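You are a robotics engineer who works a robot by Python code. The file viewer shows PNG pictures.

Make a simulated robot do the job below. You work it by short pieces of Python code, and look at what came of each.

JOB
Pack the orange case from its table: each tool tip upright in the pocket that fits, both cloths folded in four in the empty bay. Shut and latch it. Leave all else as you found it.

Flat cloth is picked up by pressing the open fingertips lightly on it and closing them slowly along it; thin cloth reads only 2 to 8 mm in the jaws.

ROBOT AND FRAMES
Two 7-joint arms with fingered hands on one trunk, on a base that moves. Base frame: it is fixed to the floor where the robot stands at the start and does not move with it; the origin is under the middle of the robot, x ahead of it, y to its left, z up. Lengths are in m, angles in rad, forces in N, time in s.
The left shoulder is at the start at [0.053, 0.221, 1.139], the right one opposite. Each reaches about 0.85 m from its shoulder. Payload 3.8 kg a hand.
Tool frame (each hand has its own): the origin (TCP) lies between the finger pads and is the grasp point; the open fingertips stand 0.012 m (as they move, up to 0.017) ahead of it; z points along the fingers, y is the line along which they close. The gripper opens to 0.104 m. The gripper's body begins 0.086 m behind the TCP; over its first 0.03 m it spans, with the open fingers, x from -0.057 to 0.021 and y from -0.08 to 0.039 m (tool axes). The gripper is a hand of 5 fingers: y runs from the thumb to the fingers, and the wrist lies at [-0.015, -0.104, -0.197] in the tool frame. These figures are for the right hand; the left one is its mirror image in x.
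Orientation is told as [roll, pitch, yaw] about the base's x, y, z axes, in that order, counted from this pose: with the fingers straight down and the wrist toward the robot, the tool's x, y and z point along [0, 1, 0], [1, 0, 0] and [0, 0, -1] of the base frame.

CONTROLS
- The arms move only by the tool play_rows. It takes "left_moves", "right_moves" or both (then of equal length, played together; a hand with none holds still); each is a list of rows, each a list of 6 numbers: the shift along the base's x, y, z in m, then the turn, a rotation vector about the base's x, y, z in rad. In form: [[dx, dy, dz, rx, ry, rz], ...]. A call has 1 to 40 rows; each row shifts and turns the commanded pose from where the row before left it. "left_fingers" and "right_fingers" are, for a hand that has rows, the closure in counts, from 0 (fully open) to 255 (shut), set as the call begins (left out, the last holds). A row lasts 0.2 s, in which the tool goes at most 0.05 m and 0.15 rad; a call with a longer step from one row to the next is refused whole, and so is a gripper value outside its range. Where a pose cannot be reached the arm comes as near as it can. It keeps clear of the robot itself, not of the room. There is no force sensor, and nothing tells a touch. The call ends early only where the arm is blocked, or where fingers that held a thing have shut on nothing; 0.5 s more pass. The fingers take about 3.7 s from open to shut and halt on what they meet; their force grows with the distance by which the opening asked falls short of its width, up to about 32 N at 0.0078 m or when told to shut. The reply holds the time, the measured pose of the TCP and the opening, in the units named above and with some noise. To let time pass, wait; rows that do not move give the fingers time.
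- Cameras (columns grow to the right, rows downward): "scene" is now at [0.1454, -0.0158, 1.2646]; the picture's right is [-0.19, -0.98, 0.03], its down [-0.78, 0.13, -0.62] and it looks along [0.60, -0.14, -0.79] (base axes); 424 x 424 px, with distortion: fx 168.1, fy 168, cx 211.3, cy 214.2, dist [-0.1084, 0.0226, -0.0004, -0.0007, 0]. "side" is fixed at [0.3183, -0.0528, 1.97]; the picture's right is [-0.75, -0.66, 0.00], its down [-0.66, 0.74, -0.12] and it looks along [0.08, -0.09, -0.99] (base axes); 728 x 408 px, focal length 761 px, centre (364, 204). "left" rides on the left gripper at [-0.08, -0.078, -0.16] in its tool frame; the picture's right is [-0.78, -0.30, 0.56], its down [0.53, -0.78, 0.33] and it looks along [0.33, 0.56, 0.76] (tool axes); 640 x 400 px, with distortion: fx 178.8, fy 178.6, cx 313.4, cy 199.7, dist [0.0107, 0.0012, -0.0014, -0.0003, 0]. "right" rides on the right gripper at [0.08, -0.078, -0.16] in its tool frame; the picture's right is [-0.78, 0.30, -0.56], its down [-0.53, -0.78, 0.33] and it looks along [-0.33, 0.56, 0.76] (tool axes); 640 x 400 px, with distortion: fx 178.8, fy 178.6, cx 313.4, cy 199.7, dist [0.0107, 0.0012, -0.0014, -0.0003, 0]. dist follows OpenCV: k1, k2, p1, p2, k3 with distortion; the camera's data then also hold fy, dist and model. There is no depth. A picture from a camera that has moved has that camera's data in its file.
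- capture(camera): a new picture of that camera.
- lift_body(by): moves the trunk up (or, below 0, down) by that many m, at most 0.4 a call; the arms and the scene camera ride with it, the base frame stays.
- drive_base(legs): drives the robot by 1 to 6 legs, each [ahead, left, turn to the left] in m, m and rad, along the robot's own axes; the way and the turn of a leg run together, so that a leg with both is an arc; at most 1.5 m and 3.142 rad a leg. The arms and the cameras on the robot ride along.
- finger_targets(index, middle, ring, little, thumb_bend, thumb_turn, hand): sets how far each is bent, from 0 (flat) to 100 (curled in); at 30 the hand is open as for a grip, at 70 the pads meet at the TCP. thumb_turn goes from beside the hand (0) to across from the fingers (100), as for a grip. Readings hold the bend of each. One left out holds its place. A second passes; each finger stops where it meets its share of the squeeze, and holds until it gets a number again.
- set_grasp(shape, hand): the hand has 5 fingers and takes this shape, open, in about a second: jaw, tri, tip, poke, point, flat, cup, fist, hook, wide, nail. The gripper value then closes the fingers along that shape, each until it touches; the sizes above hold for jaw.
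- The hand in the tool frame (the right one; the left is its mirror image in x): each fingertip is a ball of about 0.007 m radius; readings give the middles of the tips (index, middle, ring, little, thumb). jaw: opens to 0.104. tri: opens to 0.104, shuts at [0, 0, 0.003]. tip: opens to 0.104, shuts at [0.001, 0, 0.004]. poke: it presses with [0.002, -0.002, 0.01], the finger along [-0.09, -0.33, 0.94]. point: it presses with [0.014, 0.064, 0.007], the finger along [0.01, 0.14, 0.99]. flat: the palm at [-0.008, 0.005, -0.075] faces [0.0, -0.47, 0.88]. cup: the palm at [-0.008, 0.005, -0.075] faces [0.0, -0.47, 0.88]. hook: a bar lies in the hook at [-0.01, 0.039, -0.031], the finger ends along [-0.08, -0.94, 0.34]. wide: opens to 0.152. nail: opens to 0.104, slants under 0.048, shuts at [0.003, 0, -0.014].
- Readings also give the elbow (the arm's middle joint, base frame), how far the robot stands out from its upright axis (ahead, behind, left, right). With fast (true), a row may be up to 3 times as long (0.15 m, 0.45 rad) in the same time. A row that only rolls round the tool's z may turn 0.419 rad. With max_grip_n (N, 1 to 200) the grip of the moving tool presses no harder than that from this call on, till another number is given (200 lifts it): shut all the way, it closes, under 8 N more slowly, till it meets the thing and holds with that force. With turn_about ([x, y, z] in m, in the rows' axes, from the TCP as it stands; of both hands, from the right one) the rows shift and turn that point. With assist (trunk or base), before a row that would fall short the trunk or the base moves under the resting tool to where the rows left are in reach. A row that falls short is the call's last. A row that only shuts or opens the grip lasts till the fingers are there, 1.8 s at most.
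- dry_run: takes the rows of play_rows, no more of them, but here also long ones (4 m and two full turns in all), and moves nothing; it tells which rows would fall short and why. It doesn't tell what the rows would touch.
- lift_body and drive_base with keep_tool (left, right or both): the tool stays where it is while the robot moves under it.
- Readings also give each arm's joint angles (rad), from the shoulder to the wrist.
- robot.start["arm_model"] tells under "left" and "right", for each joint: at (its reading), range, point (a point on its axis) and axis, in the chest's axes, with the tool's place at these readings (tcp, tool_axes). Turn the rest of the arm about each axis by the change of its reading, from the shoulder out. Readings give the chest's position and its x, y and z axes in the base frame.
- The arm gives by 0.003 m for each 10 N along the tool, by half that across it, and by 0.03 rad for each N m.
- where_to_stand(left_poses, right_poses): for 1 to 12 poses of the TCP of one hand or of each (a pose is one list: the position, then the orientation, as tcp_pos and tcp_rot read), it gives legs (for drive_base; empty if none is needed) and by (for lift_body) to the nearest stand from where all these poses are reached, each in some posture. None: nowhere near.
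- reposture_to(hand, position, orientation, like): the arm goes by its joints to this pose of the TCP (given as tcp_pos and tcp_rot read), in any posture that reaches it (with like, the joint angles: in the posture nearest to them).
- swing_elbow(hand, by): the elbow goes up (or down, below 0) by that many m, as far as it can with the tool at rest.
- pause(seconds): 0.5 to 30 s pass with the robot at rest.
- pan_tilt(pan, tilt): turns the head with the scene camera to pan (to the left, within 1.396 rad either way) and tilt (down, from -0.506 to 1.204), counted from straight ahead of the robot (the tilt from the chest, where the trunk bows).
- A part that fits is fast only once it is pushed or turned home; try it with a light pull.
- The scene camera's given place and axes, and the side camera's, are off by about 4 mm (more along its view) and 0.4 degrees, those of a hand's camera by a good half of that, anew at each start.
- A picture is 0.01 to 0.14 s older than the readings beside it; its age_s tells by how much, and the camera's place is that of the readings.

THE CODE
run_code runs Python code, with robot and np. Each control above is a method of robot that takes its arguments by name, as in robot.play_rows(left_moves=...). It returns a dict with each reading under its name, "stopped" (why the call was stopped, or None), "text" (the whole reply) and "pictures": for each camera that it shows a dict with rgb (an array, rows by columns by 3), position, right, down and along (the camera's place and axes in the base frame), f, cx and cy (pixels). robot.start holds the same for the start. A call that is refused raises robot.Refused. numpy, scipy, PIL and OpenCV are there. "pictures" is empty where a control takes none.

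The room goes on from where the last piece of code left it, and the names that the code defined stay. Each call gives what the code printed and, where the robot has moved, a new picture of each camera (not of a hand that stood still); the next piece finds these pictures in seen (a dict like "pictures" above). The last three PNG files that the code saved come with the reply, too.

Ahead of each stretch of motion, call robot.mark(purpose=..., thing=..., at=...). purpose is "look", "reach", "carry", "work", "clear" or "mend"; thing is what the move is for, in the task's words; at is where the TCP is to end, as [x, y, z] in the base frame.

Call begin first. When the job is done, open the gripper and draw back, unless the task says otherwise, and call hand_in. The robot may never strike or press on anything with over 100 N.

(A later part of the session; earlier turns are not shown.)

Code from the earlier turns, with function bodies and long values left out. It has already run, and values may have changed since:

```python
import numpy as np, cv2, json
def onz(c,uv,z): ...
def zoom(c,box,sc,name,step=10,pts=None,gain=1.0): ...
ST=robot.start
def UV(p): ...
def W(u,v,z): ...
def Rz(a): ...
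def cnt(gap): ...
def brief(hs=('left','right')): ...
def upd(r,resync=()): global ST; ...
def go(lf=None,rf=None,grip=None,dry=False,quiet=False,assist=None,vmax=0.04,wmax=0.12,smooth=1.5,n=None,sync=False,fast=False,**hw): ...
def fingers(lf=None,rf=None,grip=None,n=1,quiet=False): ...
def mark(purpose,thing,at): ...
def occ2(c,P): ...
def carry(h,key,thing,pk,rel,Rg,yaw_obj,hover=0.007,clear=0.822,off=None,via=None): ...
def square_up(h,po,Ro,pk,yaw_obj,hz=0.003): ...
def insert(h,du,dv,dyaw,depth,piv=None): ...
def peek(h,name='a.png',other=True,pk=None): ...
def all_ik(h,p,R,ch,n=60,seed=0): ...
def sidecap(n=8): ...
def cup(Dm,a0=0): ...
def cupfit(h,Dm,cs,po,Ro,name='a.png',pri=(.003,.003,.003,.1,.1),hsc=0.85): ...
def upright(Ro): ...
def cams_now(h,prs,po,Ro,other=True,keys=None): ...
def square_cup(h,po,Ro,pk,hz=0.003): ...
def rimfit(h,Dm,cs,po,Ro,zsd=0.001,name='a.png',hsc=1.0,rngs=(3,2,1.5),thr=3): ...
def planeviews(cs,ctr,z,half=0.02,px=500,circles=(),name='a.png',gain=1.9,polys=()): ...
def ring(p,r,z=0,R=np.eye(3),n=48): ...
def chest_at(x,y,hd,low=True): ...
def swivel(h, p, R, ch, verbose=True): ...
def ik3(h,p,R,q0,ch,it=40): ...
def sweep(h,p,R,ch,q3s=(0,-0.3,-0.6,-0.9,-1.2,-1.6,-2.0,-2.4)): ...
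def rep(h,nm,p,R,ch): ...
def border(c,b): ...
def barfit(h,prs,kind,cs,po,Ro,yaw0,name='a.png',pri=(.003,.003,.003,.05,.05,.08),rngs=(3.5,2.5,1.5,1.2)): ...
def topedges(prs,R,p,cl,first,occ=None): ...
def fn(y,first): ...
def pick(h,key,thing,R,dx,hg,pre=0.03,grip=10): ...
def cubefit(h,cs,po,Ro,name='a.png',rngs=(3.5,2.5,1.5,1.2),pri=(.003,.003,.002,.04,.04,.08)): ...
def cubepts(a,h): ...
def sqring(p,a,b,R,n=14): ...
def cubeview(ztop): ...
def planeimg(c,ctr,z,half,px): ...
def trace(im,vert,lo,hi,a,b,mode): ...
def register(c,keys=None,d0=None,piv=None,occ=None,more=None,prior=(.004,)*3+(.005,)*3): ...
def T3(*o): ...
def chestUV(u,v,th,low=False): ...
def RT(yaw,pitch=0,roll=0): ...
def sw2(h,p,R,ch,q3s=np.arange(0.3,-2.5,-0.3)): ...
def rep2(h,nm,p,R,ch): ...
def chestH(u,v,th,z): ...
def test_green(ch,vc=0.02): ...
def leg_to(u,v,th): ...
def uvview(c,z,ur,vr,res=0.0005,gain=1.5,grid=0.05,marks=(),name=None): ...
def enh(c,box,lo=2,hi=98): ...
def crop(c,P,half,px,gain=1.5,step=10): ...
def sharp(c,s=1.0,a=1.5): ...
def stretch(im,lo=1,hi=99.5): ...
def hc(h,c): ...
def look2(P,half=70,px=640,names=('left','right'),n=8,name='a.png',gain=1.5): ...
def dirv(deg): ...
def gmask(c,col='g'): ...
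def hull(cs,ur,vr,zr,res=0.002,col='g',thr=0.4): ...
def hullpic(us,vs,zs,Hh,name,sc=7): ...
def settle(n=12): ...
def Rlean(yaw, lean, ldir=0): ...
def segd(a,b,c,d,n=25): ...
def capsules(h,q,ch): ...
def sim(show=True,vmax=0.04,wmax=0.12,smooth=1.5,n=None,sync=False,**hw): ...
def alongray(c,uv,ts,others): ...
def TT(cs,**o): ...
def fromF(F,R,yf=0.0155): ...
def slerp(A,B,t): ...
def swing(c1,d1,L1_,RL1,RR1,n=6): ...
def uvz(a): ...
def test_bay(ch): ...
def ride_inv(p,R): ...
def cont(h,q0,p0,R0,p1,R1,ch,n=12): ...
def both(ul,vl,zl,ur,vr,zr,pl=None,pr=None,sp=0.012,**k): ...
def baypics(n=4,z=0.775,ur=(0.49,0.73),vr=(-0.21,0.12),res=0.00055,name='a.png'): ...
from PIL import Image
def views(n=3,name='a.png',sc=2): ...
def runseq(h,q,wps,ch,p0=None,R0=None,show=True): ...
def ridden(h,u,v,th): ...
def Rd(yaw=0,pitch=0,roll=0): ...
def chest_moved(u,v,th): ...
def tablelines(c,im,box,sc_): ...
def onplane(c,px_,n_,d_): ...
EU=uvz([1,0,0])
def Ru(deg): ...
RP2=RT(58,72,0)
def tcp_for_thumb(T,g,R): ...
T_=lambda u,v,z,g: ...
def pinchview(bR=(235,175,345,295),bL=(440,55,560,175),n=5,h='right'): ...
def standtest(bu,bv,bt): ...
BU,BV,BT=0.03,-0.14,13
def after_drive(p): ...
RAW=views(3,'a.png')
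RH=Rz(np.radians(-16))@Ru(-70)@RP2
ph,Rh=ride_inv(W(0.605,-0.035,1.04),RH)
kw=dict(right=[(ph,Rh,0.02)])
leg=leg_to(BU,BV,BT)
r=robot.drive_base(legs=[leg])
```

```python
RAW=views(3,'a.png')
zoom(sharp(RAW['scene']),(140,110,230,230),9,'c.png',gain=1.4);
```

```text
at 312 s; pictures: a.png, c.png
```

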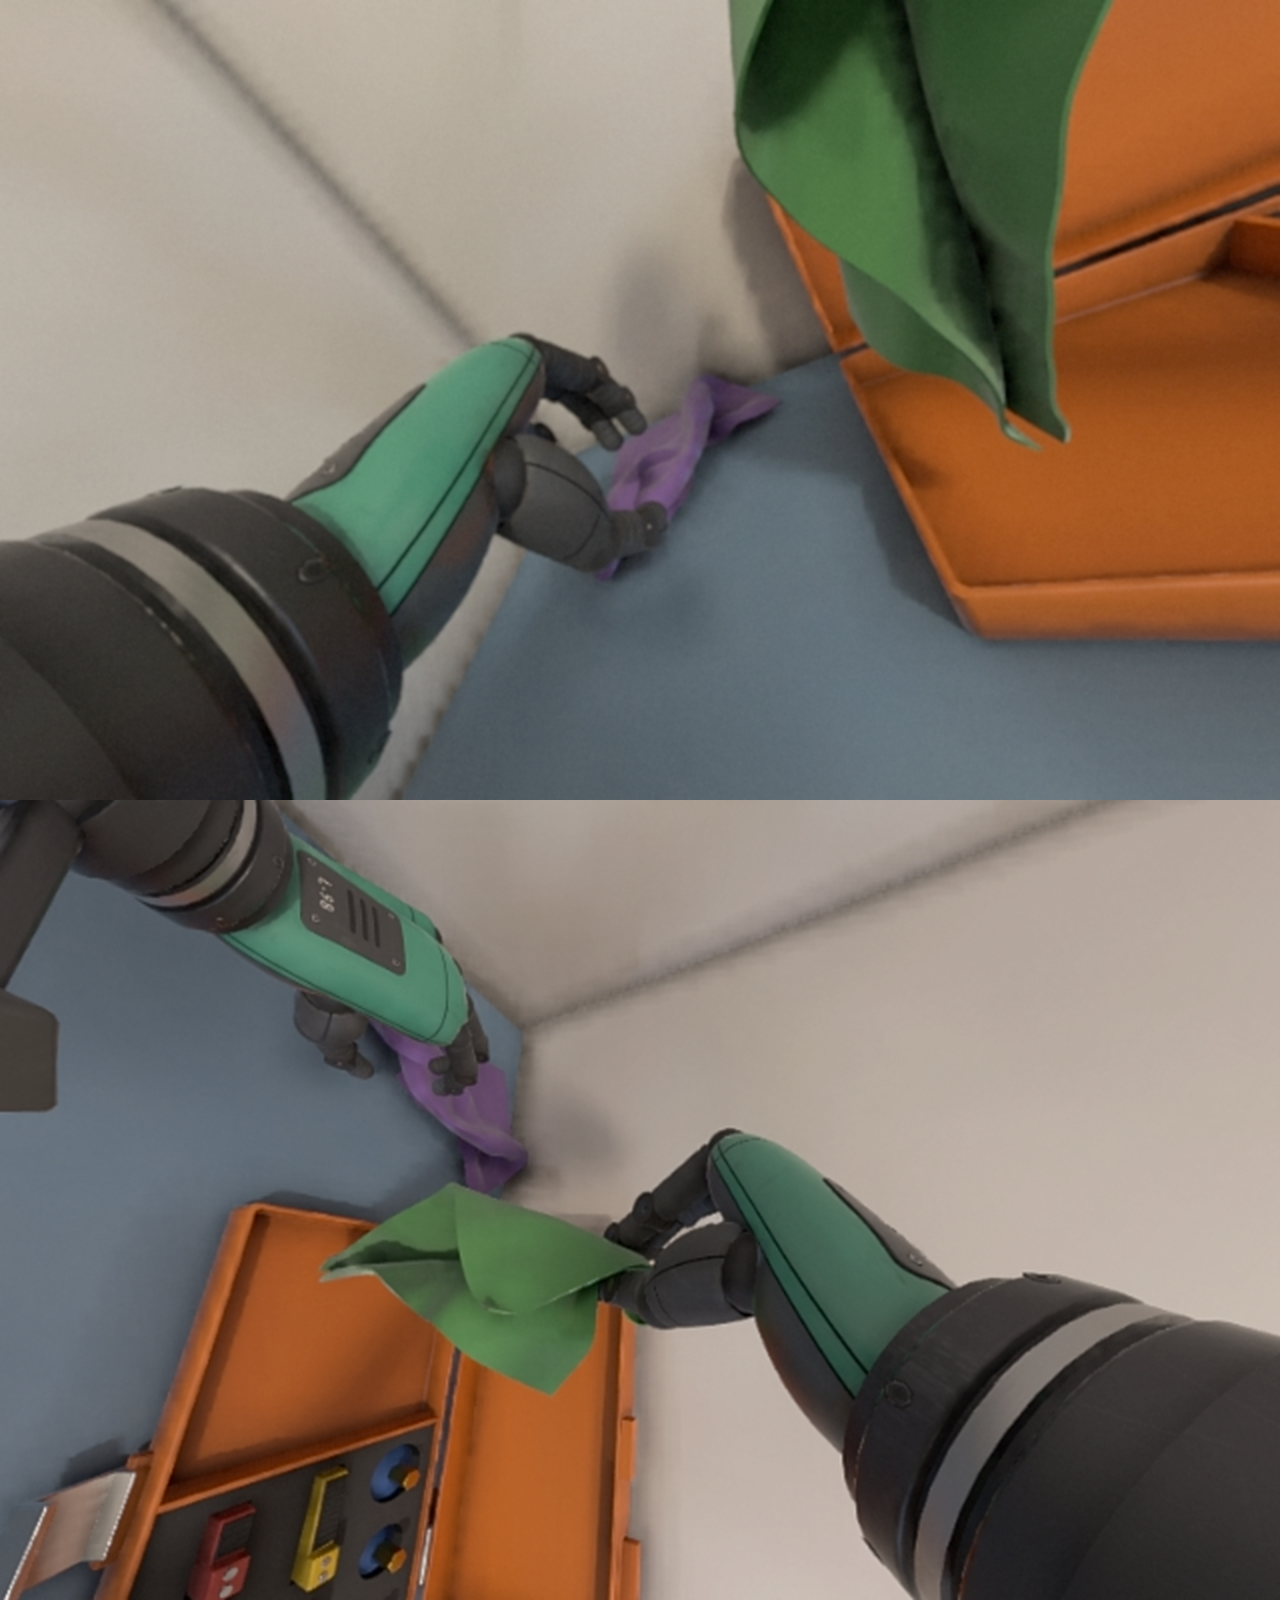

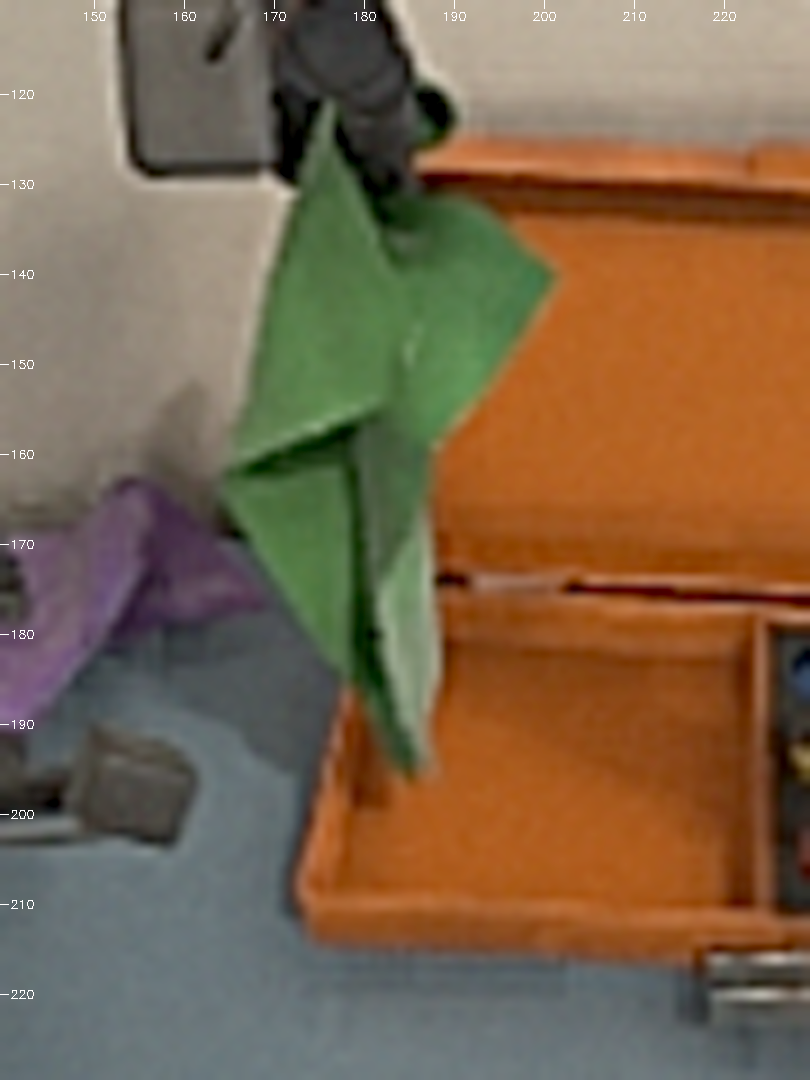

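```python
for nm,o in [('T',dict(left=(521,224),right=(160,240),scene=(187.5,195))),('B',dict(left=(533,220),right=(161,233),scene=(185,196))),('Btop',dict(right=(276,297),scene=(201.5,140.5))),('Ttop',dict(right=(245,252),scene=(185,148))),('Tbulge',dict(left=(368,65),right=(227,192),scene=(164,162)))]:
    p=TT(RAW,**o); print(nm,UV(p).round(3),p[2].round(3))
print([onplane(RAW['left'],(437,176),EU,u_) for u_ in (0.66,0.675,0.69)])
Rf=lambda th,yw=0: Rz(np.radians(yw))@Ru(th)@RP2
kw=dict(right=[(W(0.610,-0.015,1.005),Rf(-70,-16),0.02),(W(0.615,-0.035,0.972),Rf(-66,-14),0.016),(W(0.635,-0.10,0.935),Rf(-52,-8),0.02),(W(0.650,-0.16,0.895),Rf(-40,-3),0.02),(W(0.655,-0.195,0.862),Rf(-32,0),0.016)])
sim(**kw);
```

```text
[ 0.5767 -0.0473] 0.812 [9.1, 1.8, 2.2]
T [ 0.577 -0.047] 0.812
[ 0.5642 -0.0425] 0.827 [12.5, 3.6, 0.8]
B [ 0.564 -0.042] 0.827
[ 0.5834 -0.0958] 1.02 [0.8, 0.3]
Btop [ 0.583 -0.096] 1.02
[ 0.5436 -0.0574] 1.019 [2.2, 0.7]
Ttop [ 0.544 -0.057] 1.019
[0.5636 0.0041] 0.959 [4.6, 1.5, 1.1]
Tbulge [0.564 0.004] 0.959
[array([ 0.66 , -0.016,  0.815]), array([ 0.675, -0.018,  0.805]), array([ 0.69 , -0.019,  0.795])]
right N 17 err 0.0000 q [ 0.39  0.79 -0.27  1.71 -1.21  0.58  1.73] elbow [ 0.26 -0.52] 0.92 wrist [ 0.55 -0.38] 0.93
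arm-arm (0.066, 4, 'cam', 'cam') left max v 0.314 lowest over table (0.867, 6, 'right', 'elbow')
at 312 s; pictures: none, as the robot has not moved
```

```python
mark('work','green cloth',W(0.655,-0.21,0.862))
kw=dict(right=[(W(0.610,-0.015,1.005),Rf(-70,-16),0.02),(W(0.615,-0.032,0.978),Rf(-66,-14),0.016),(W(0.632,-0.10,0.958),Rf(-54,-9),0.02),(W(0.648,-0.165,0.918),Rf(-41,-4),0.02),(W(0.655,-0.212,0.864),Rf(-30,0),0.018)])
sim(**kw); go(**kw)
RAW=views(3,'a.png')
ims=[zoom(sharp(RAW['side']),(100,100,280,280),4,'c.png',gain=1.3), zoom(sharp(RAW['scene']),(160,135,250,225),8,'c.png',gain=1.3)]
Image.fromarray(np.hstack(ims)).save('c.png')
```

```text
right N 18 err 0.0000 q [ 0.33  0.72 -0.14  1.69 -1.22  0.68  1.7 ] elbow [ 0.24 -0.51] 0.9 wrist [ 0.55 -0.4 ] 0.93
arm-arm (0.07, 4, 'cam', 'cam') left max v 0.314 lowest over table (0.866, 6, 'right', 'elbow')
right tcp [ 0.6814 -0.1065  0.864 ] uv [ 0.6564 -0.2118] rpy [-21.3 -43.8  85.6] err mm [1.3 0.4 0. ] gap 0.0 elb [ 0.3181 -0.4601  0.8932] v=-0.504 q [0.325, 0.67, -0.103, 1.695, -1.283, 0.719, 1.726]
t 315.6 chest [0.074, -0.1268, 1.1231] base [0.0539, -0.1334, 0.377] stopped: None
at 316 s; pictures: scene, right, side, a.png, c.png
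```

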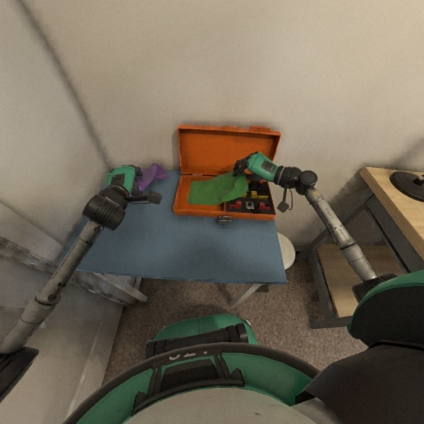

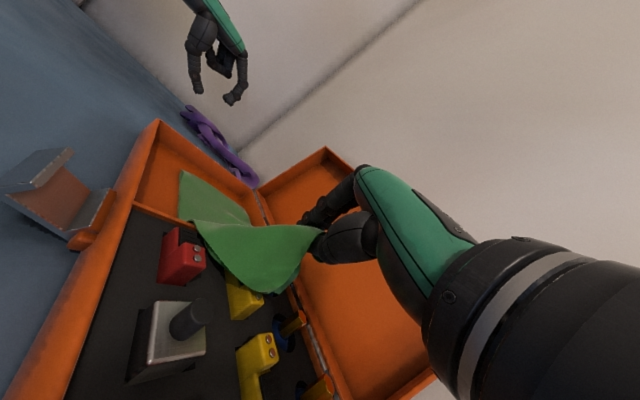

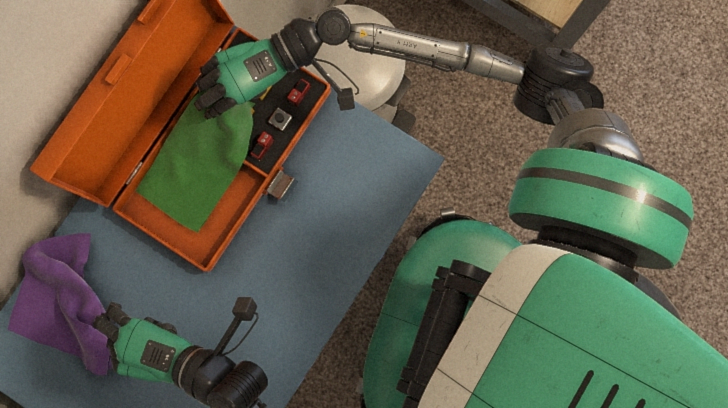

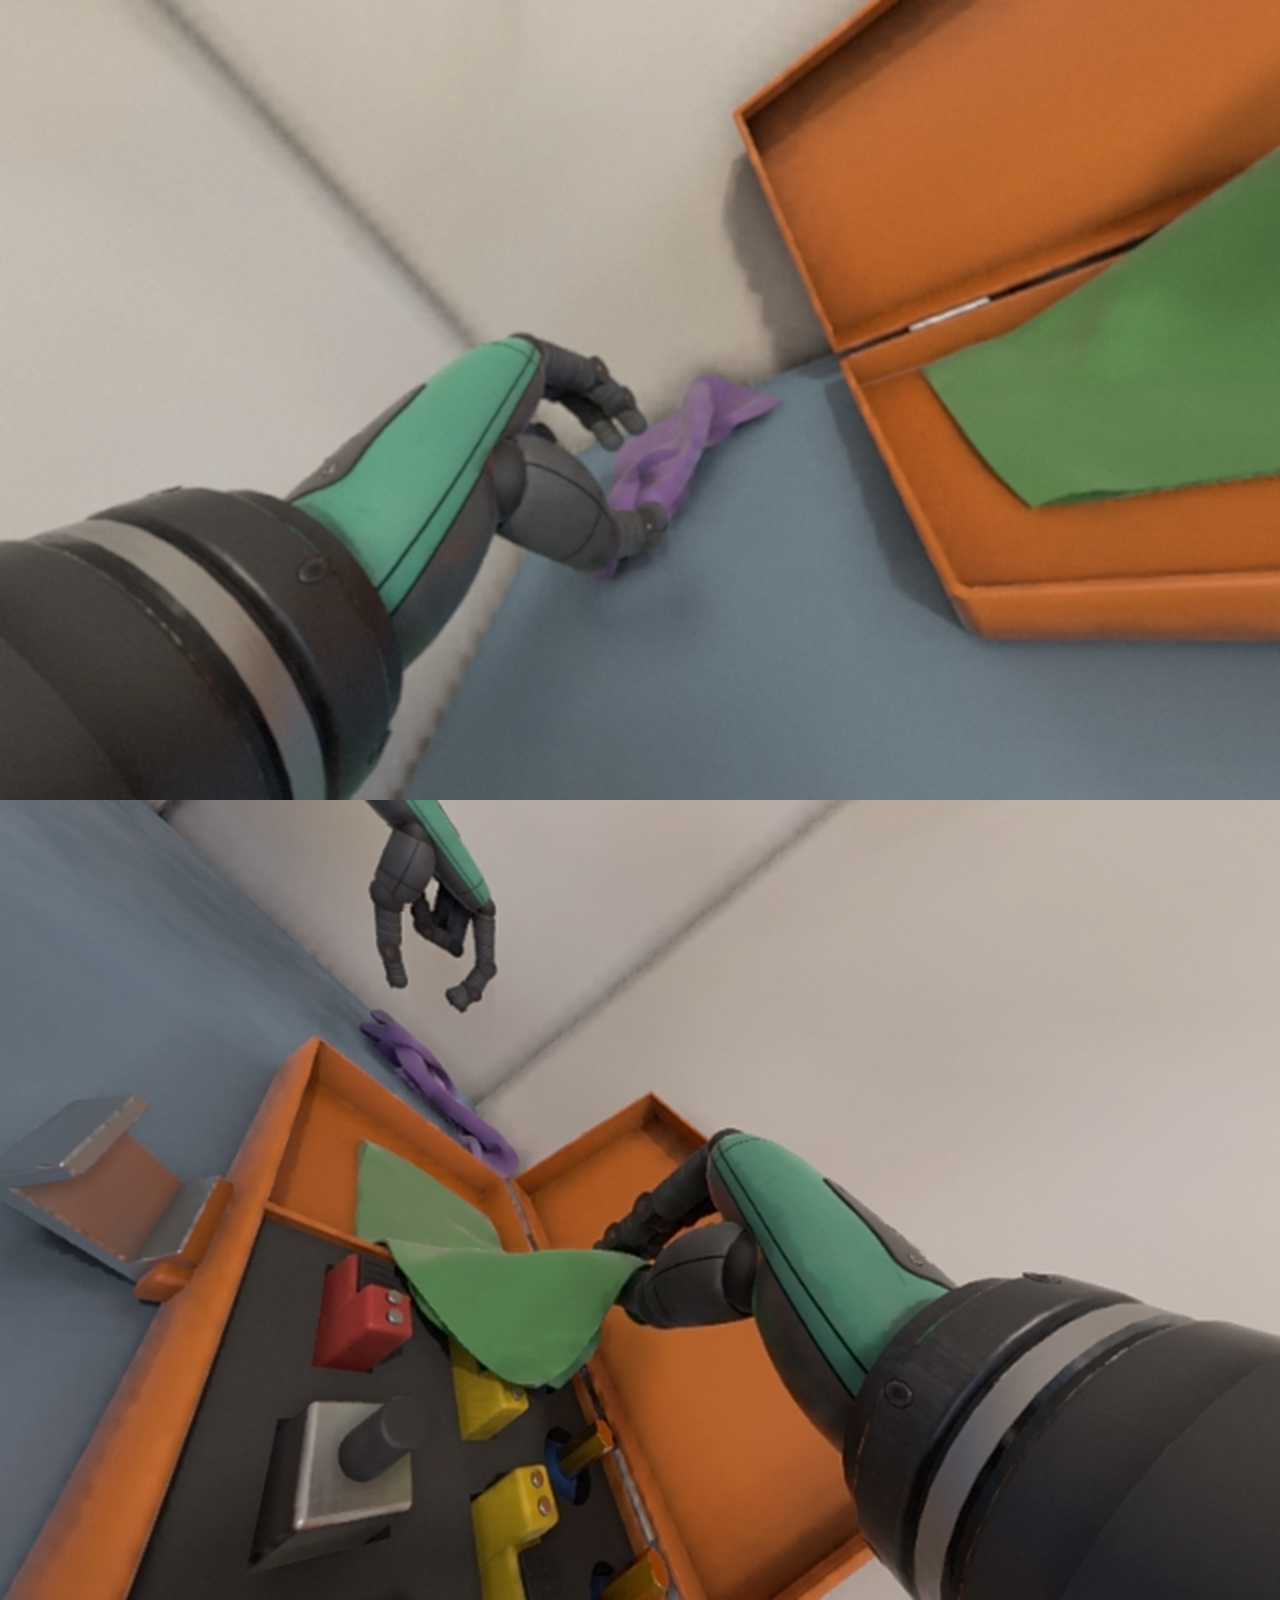

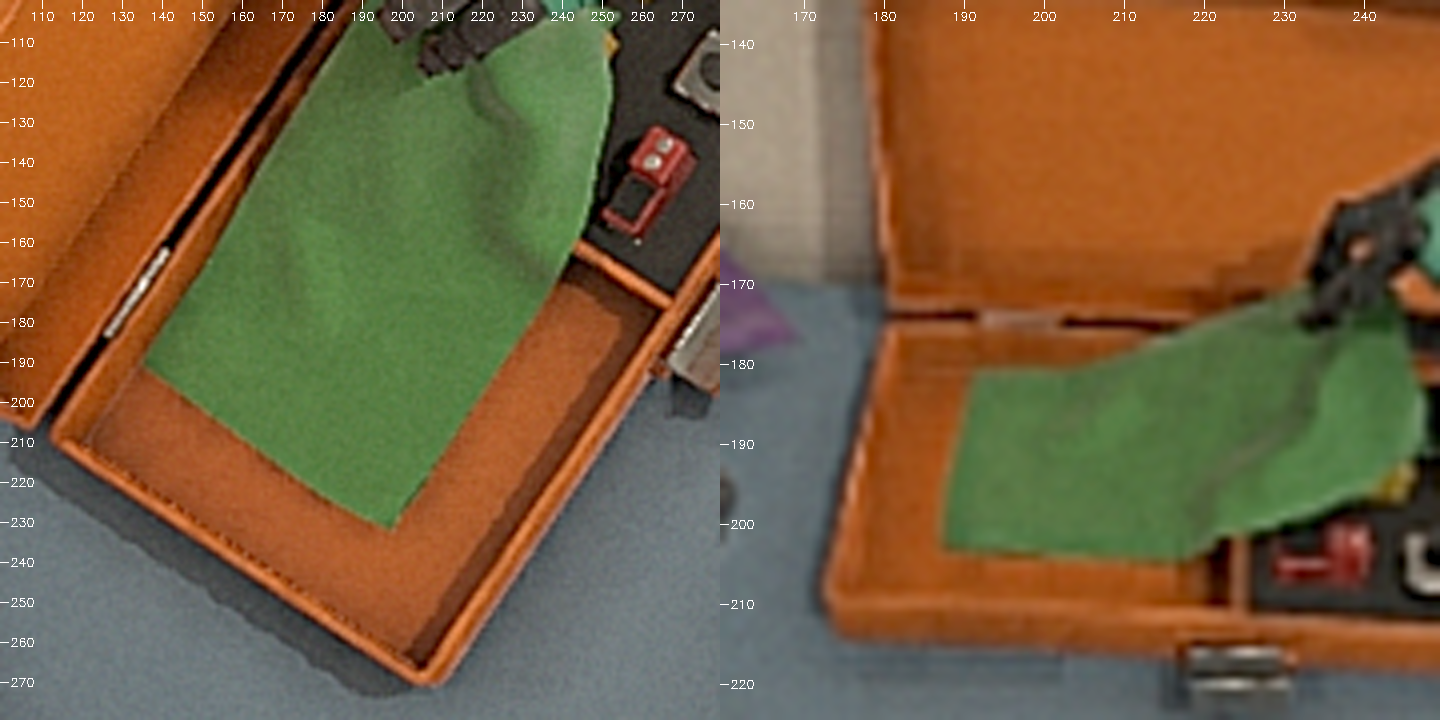

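```python
for px_ in [(135,191),(197,232),(150,166),(240,168)]: print(px_,UV(onz(RAW['side'],px_,0.77)).round(3))
mark('work','green cloth',W(0.662,-0.045,0.79))
kw=dict(right=[(W(0.658,-0.185,0.856),Rf(-42,0),0.012),(W(0.660,-0.145,0.850),Rf(-62,0),0.012)])
sim(**kw); go(**kw)
def bayview(n=3):
    R_=views(n,'a.png')
    ims=[zoom(sharp(R_['side']),(100,100,280,280),4,'c.png',gain=1.3), zoom(sharp(R_['scene']),(160,135,250,225),8,'c.png',gain=1.3)]
    Image.fromarray(np.hstack(ims)).save('c.png'); return R_
RAW=bayview()
```

```text
(135, 191) [[ 0.706 -0.039]]
(197, 232) [[ 0.585 -0.039]]
(150, 166) [[ 0.708 -0.086]]
(240, 168) [[ 0.586 -0.161]]
right N 8 err 0.0000 q [ 0.74  0.73 -0.58  1.78 -2.12  0.86  2.41] elbow [ 0.32 -0.49] 0.94 wrist [ 0.56 -0.27] 1.0
arm-arm (0.175, 7, 'cam', 'cam') left max v 0.314 lowest over table (0.872, 0, 'right', 'wrist')
right tcp [ 0.6755 -0.0399  0.8497] uv [ 0.6609 -0.1451] rpy [-28.6 -12.5  89.2] err mm [ 0.9  0.1 -0.3] gap 0.0 elb [ 0.391 -0.43   0.932] v=-0.486 q [0.724, 0.71, -0.564, 1.778, -2.126, 0.871, 2.403]
t 317.7 chest [0.074, -0.1268, 1.1231] base [0.0539, -0.1334, 0.377] stopped: None
at 318 s; pictures: scene, right, side, a.png, c.png
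```

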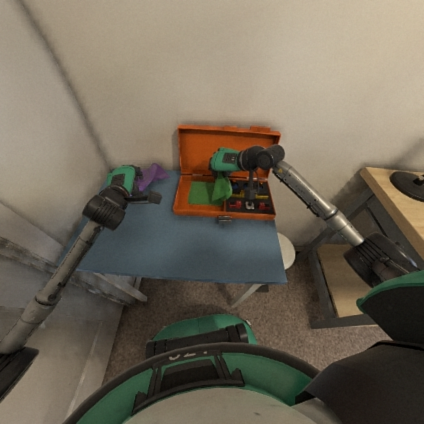

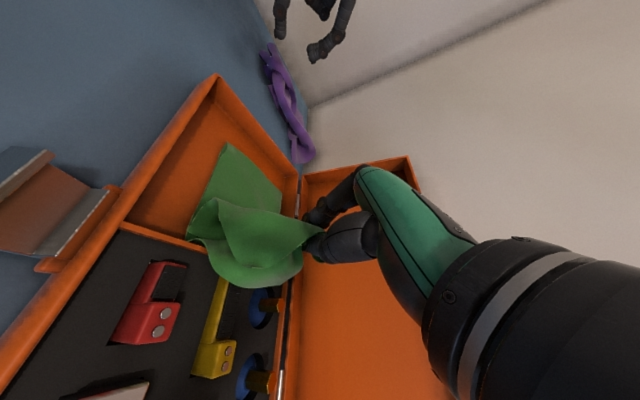

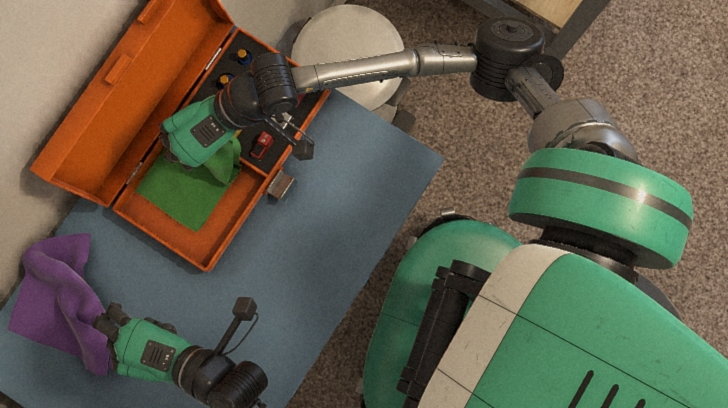

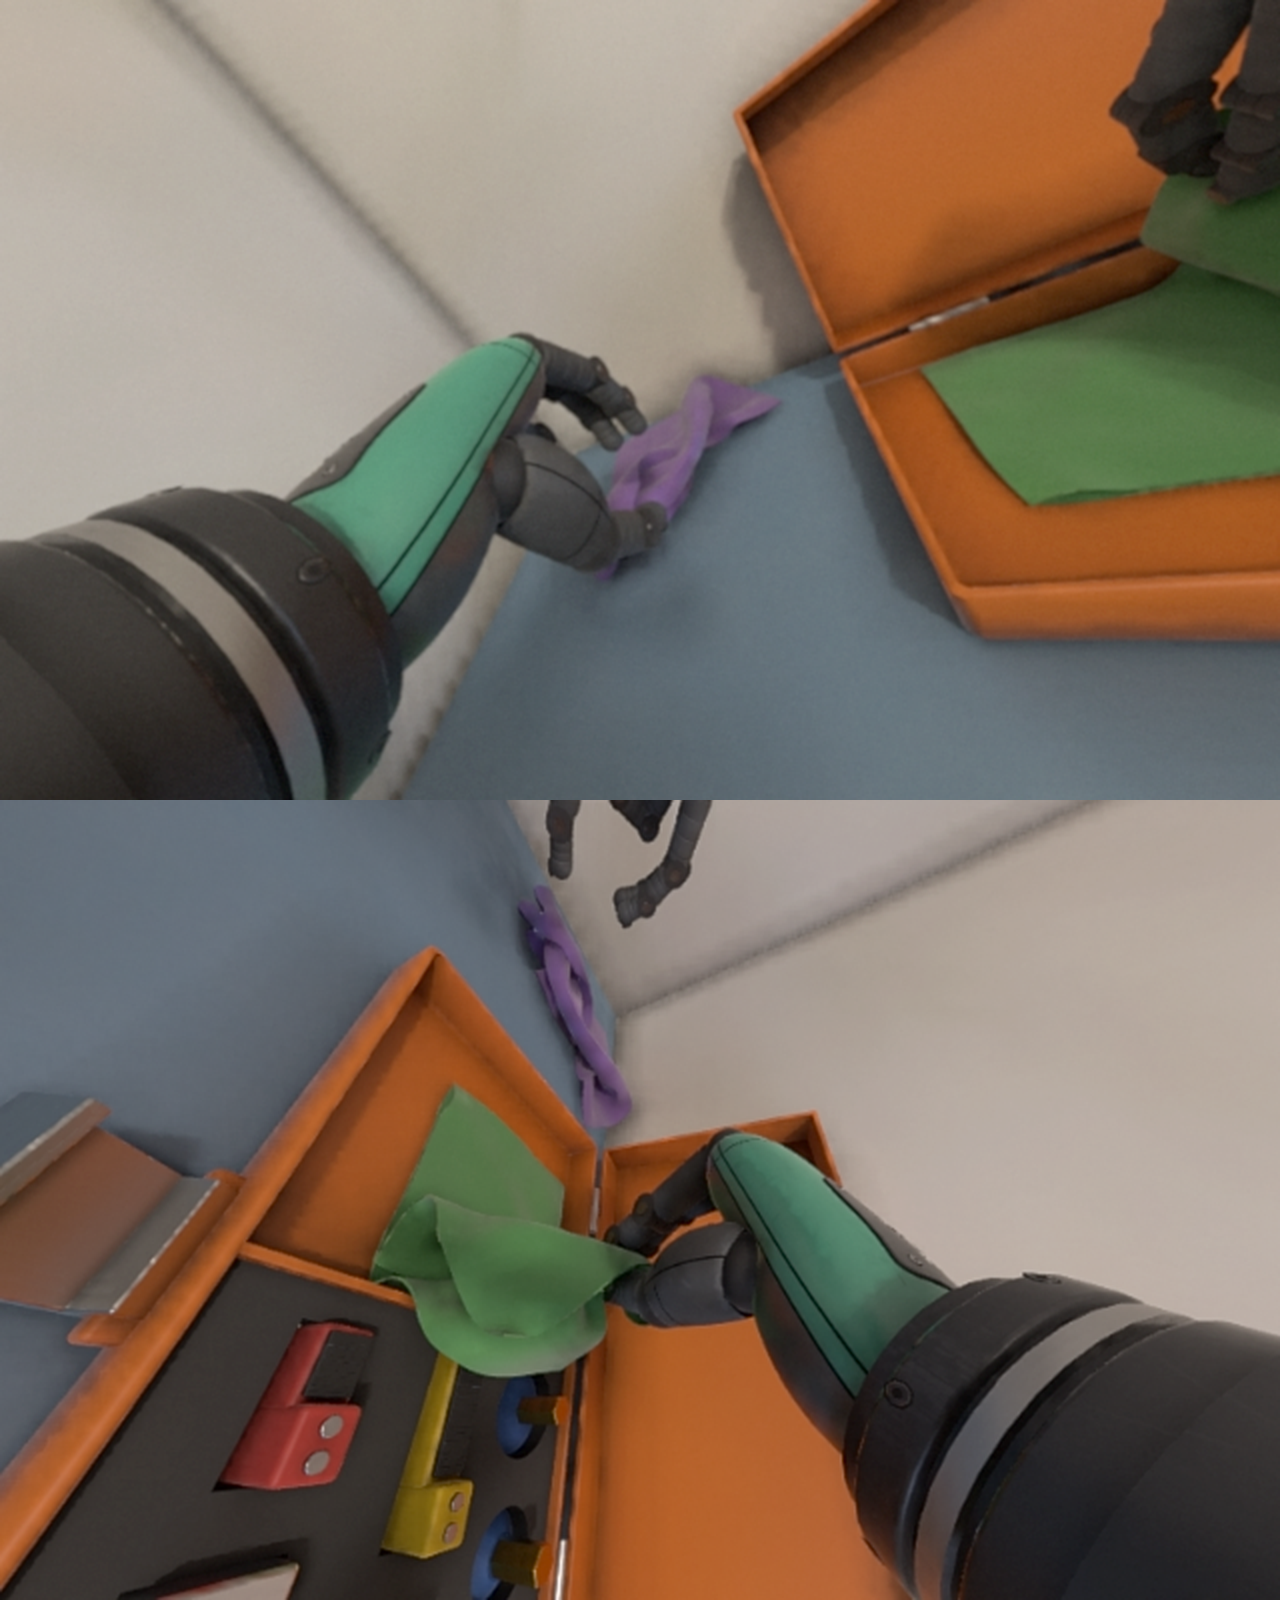

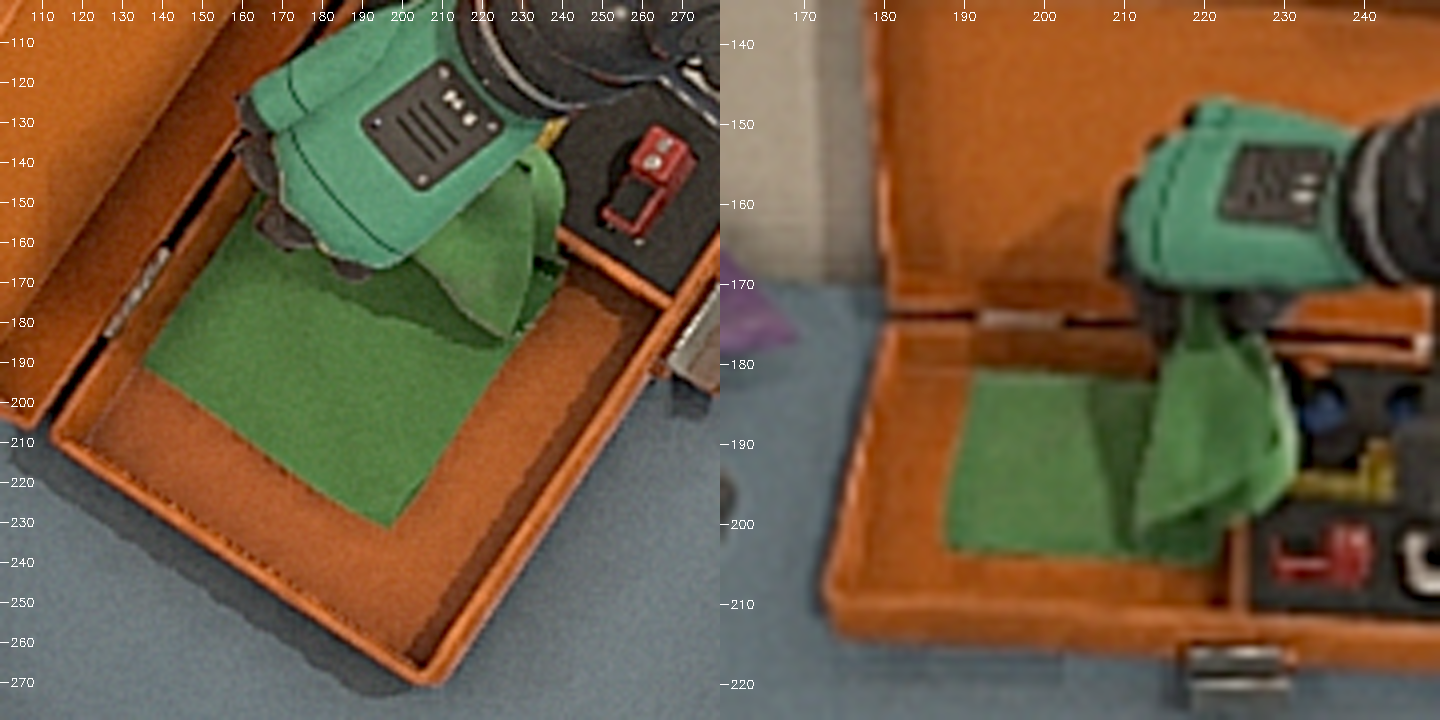

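```python
kw=dict(right=[(W(0.668,-0.115,0.842),Rf(-78,-10),0.014),(W(0.674,-0.075,0.815),Rf(-92,-18),0.014)])
sim(**kw); go(**kw)
RAW=bayview()
```

```text
right N 8 err 0.0000 q [ 1.07  0.25 -0.91  1.39 -2.76  1.38  2.81] elbow [ 0.38 -0.34] 0.95 wrist [ 0.57 -0.07] 1.01
arm-arm (0.036, 7, 'cam', 'cam') left max v 0.314 lowest over table (0.846, 7, 'right', 'palm')
right tcp [0.6779 0.0312 0.8142] uv [ 0.6744 -0.0752] rpy [-33.6  17.4  71.1] err mm [ 0.5 -0.2 -0.8] gap 0.0 elb [ 0.4301 -0.275   0.949 ] v=-0.339 q [1.068, 0.246, -0.895, 1.384, -2.773, 1.386, 2.796]
t 320.5 chest [0.074, -0.1268, 1.1231] base [0.0539, -0.1334, 0.377] stopped: None
at 321 s; pictures: scene, right, side, a.png, c.png
```

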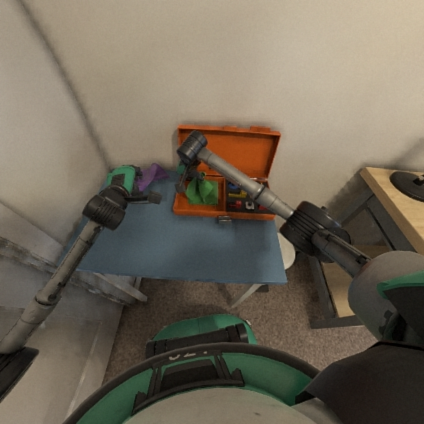

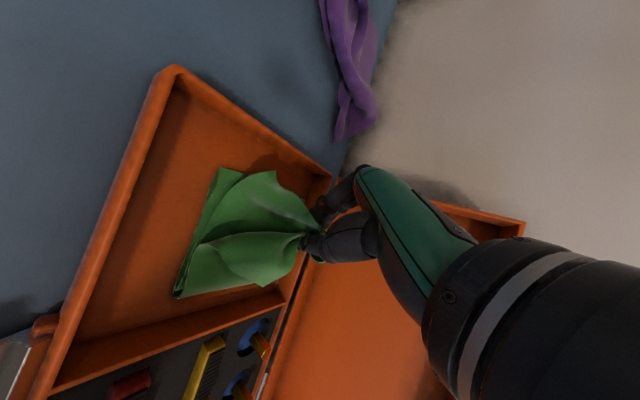

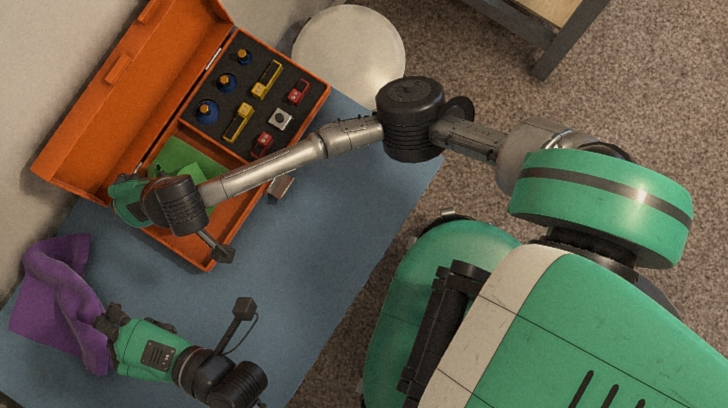

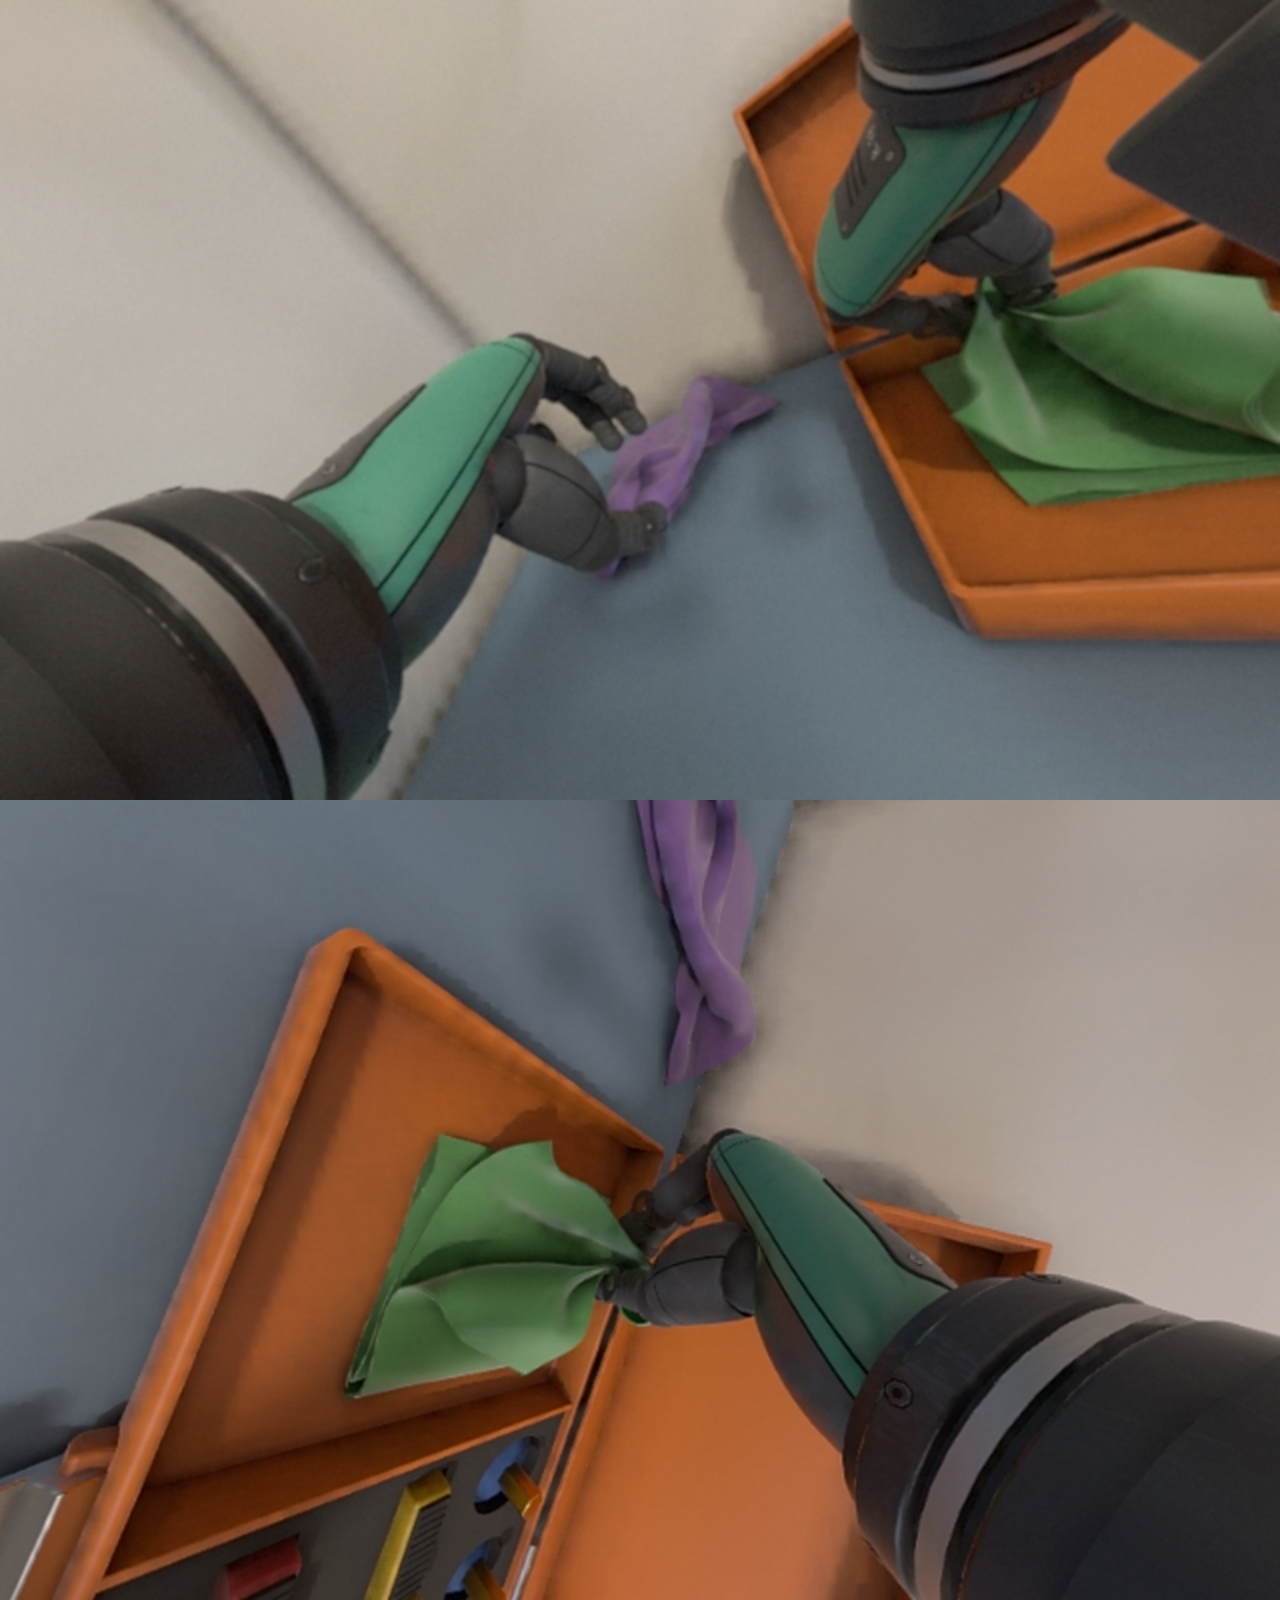

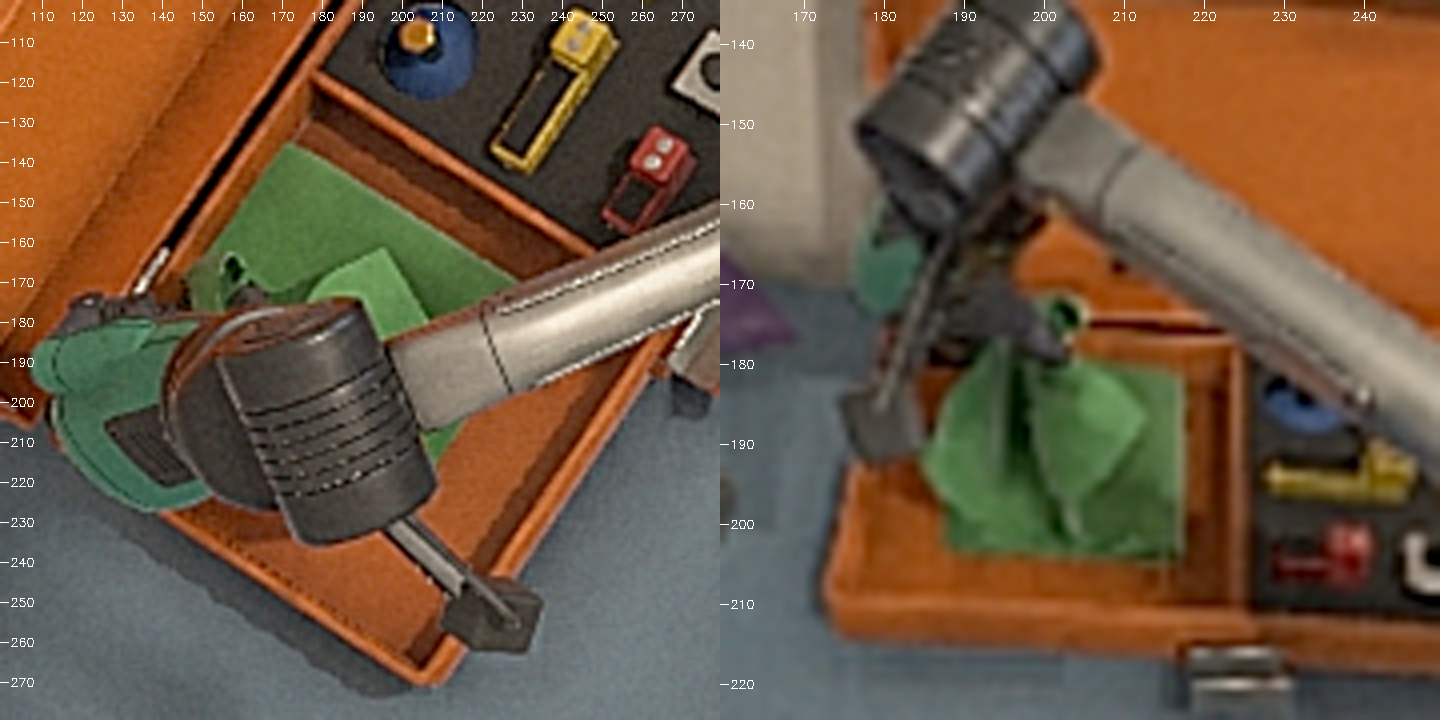

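```python
kw=dict(right=[(W(0.674,-0.074,0.803),Rf(-78,-14),0.008),(W(0.673,-0.074,0.792),Rf(-68,-10),0.006)])
sim(**kw); go(**kw)
fingers(rf=cnt(0.022))
RAW=bayview()
```

```text
right N 6 err 0.0000 q [ 0.82  0.45 -0.76  1.59 -2.61  0.9   2.74] elbow [ 0.34 -0.41] 0.91 wrist [ 0.55 -0.16] 0.96
arm-arm (0.039, 0, 'cam', 'cam') left max v 0.314 lowest over table (0.828, 5, 'right', 'palm')
right tcp [0.677  0.0325 0.7912] uv [ 0.6737 -0.0738] rpy [-29.5  -6.4  79.4] err mm [ 0.7  0.3 -0.8] gap 0.0 elb [ 0.401  -0.352   0.9129] v=-0.410 q [0.824, 0.456, -0.77, 1.588, -2.611, 0.901, 2.747]
t 323.1 chest [0.0739, -0.1268, 1.1234] base [0.0539, -0.1334, 0.377] stopped: None
right gap 0.0216 bend [61.0, 61.0, 95.0, 96.0, 62.0, 100.0] tips [[0.0084, 0.0179, 0.0041], [-0.0092, 0.019, 0.0037], [-0.0244, -0.0073, -0.0561], [-0.0359, -0.0084, -0.0618], [0.0003, -0.0187, 0.0034]] err [ 0.7  0.  -0.7] t 324.3 None
at 324 s; pictures: scene, right, side, a.png, c.png
```

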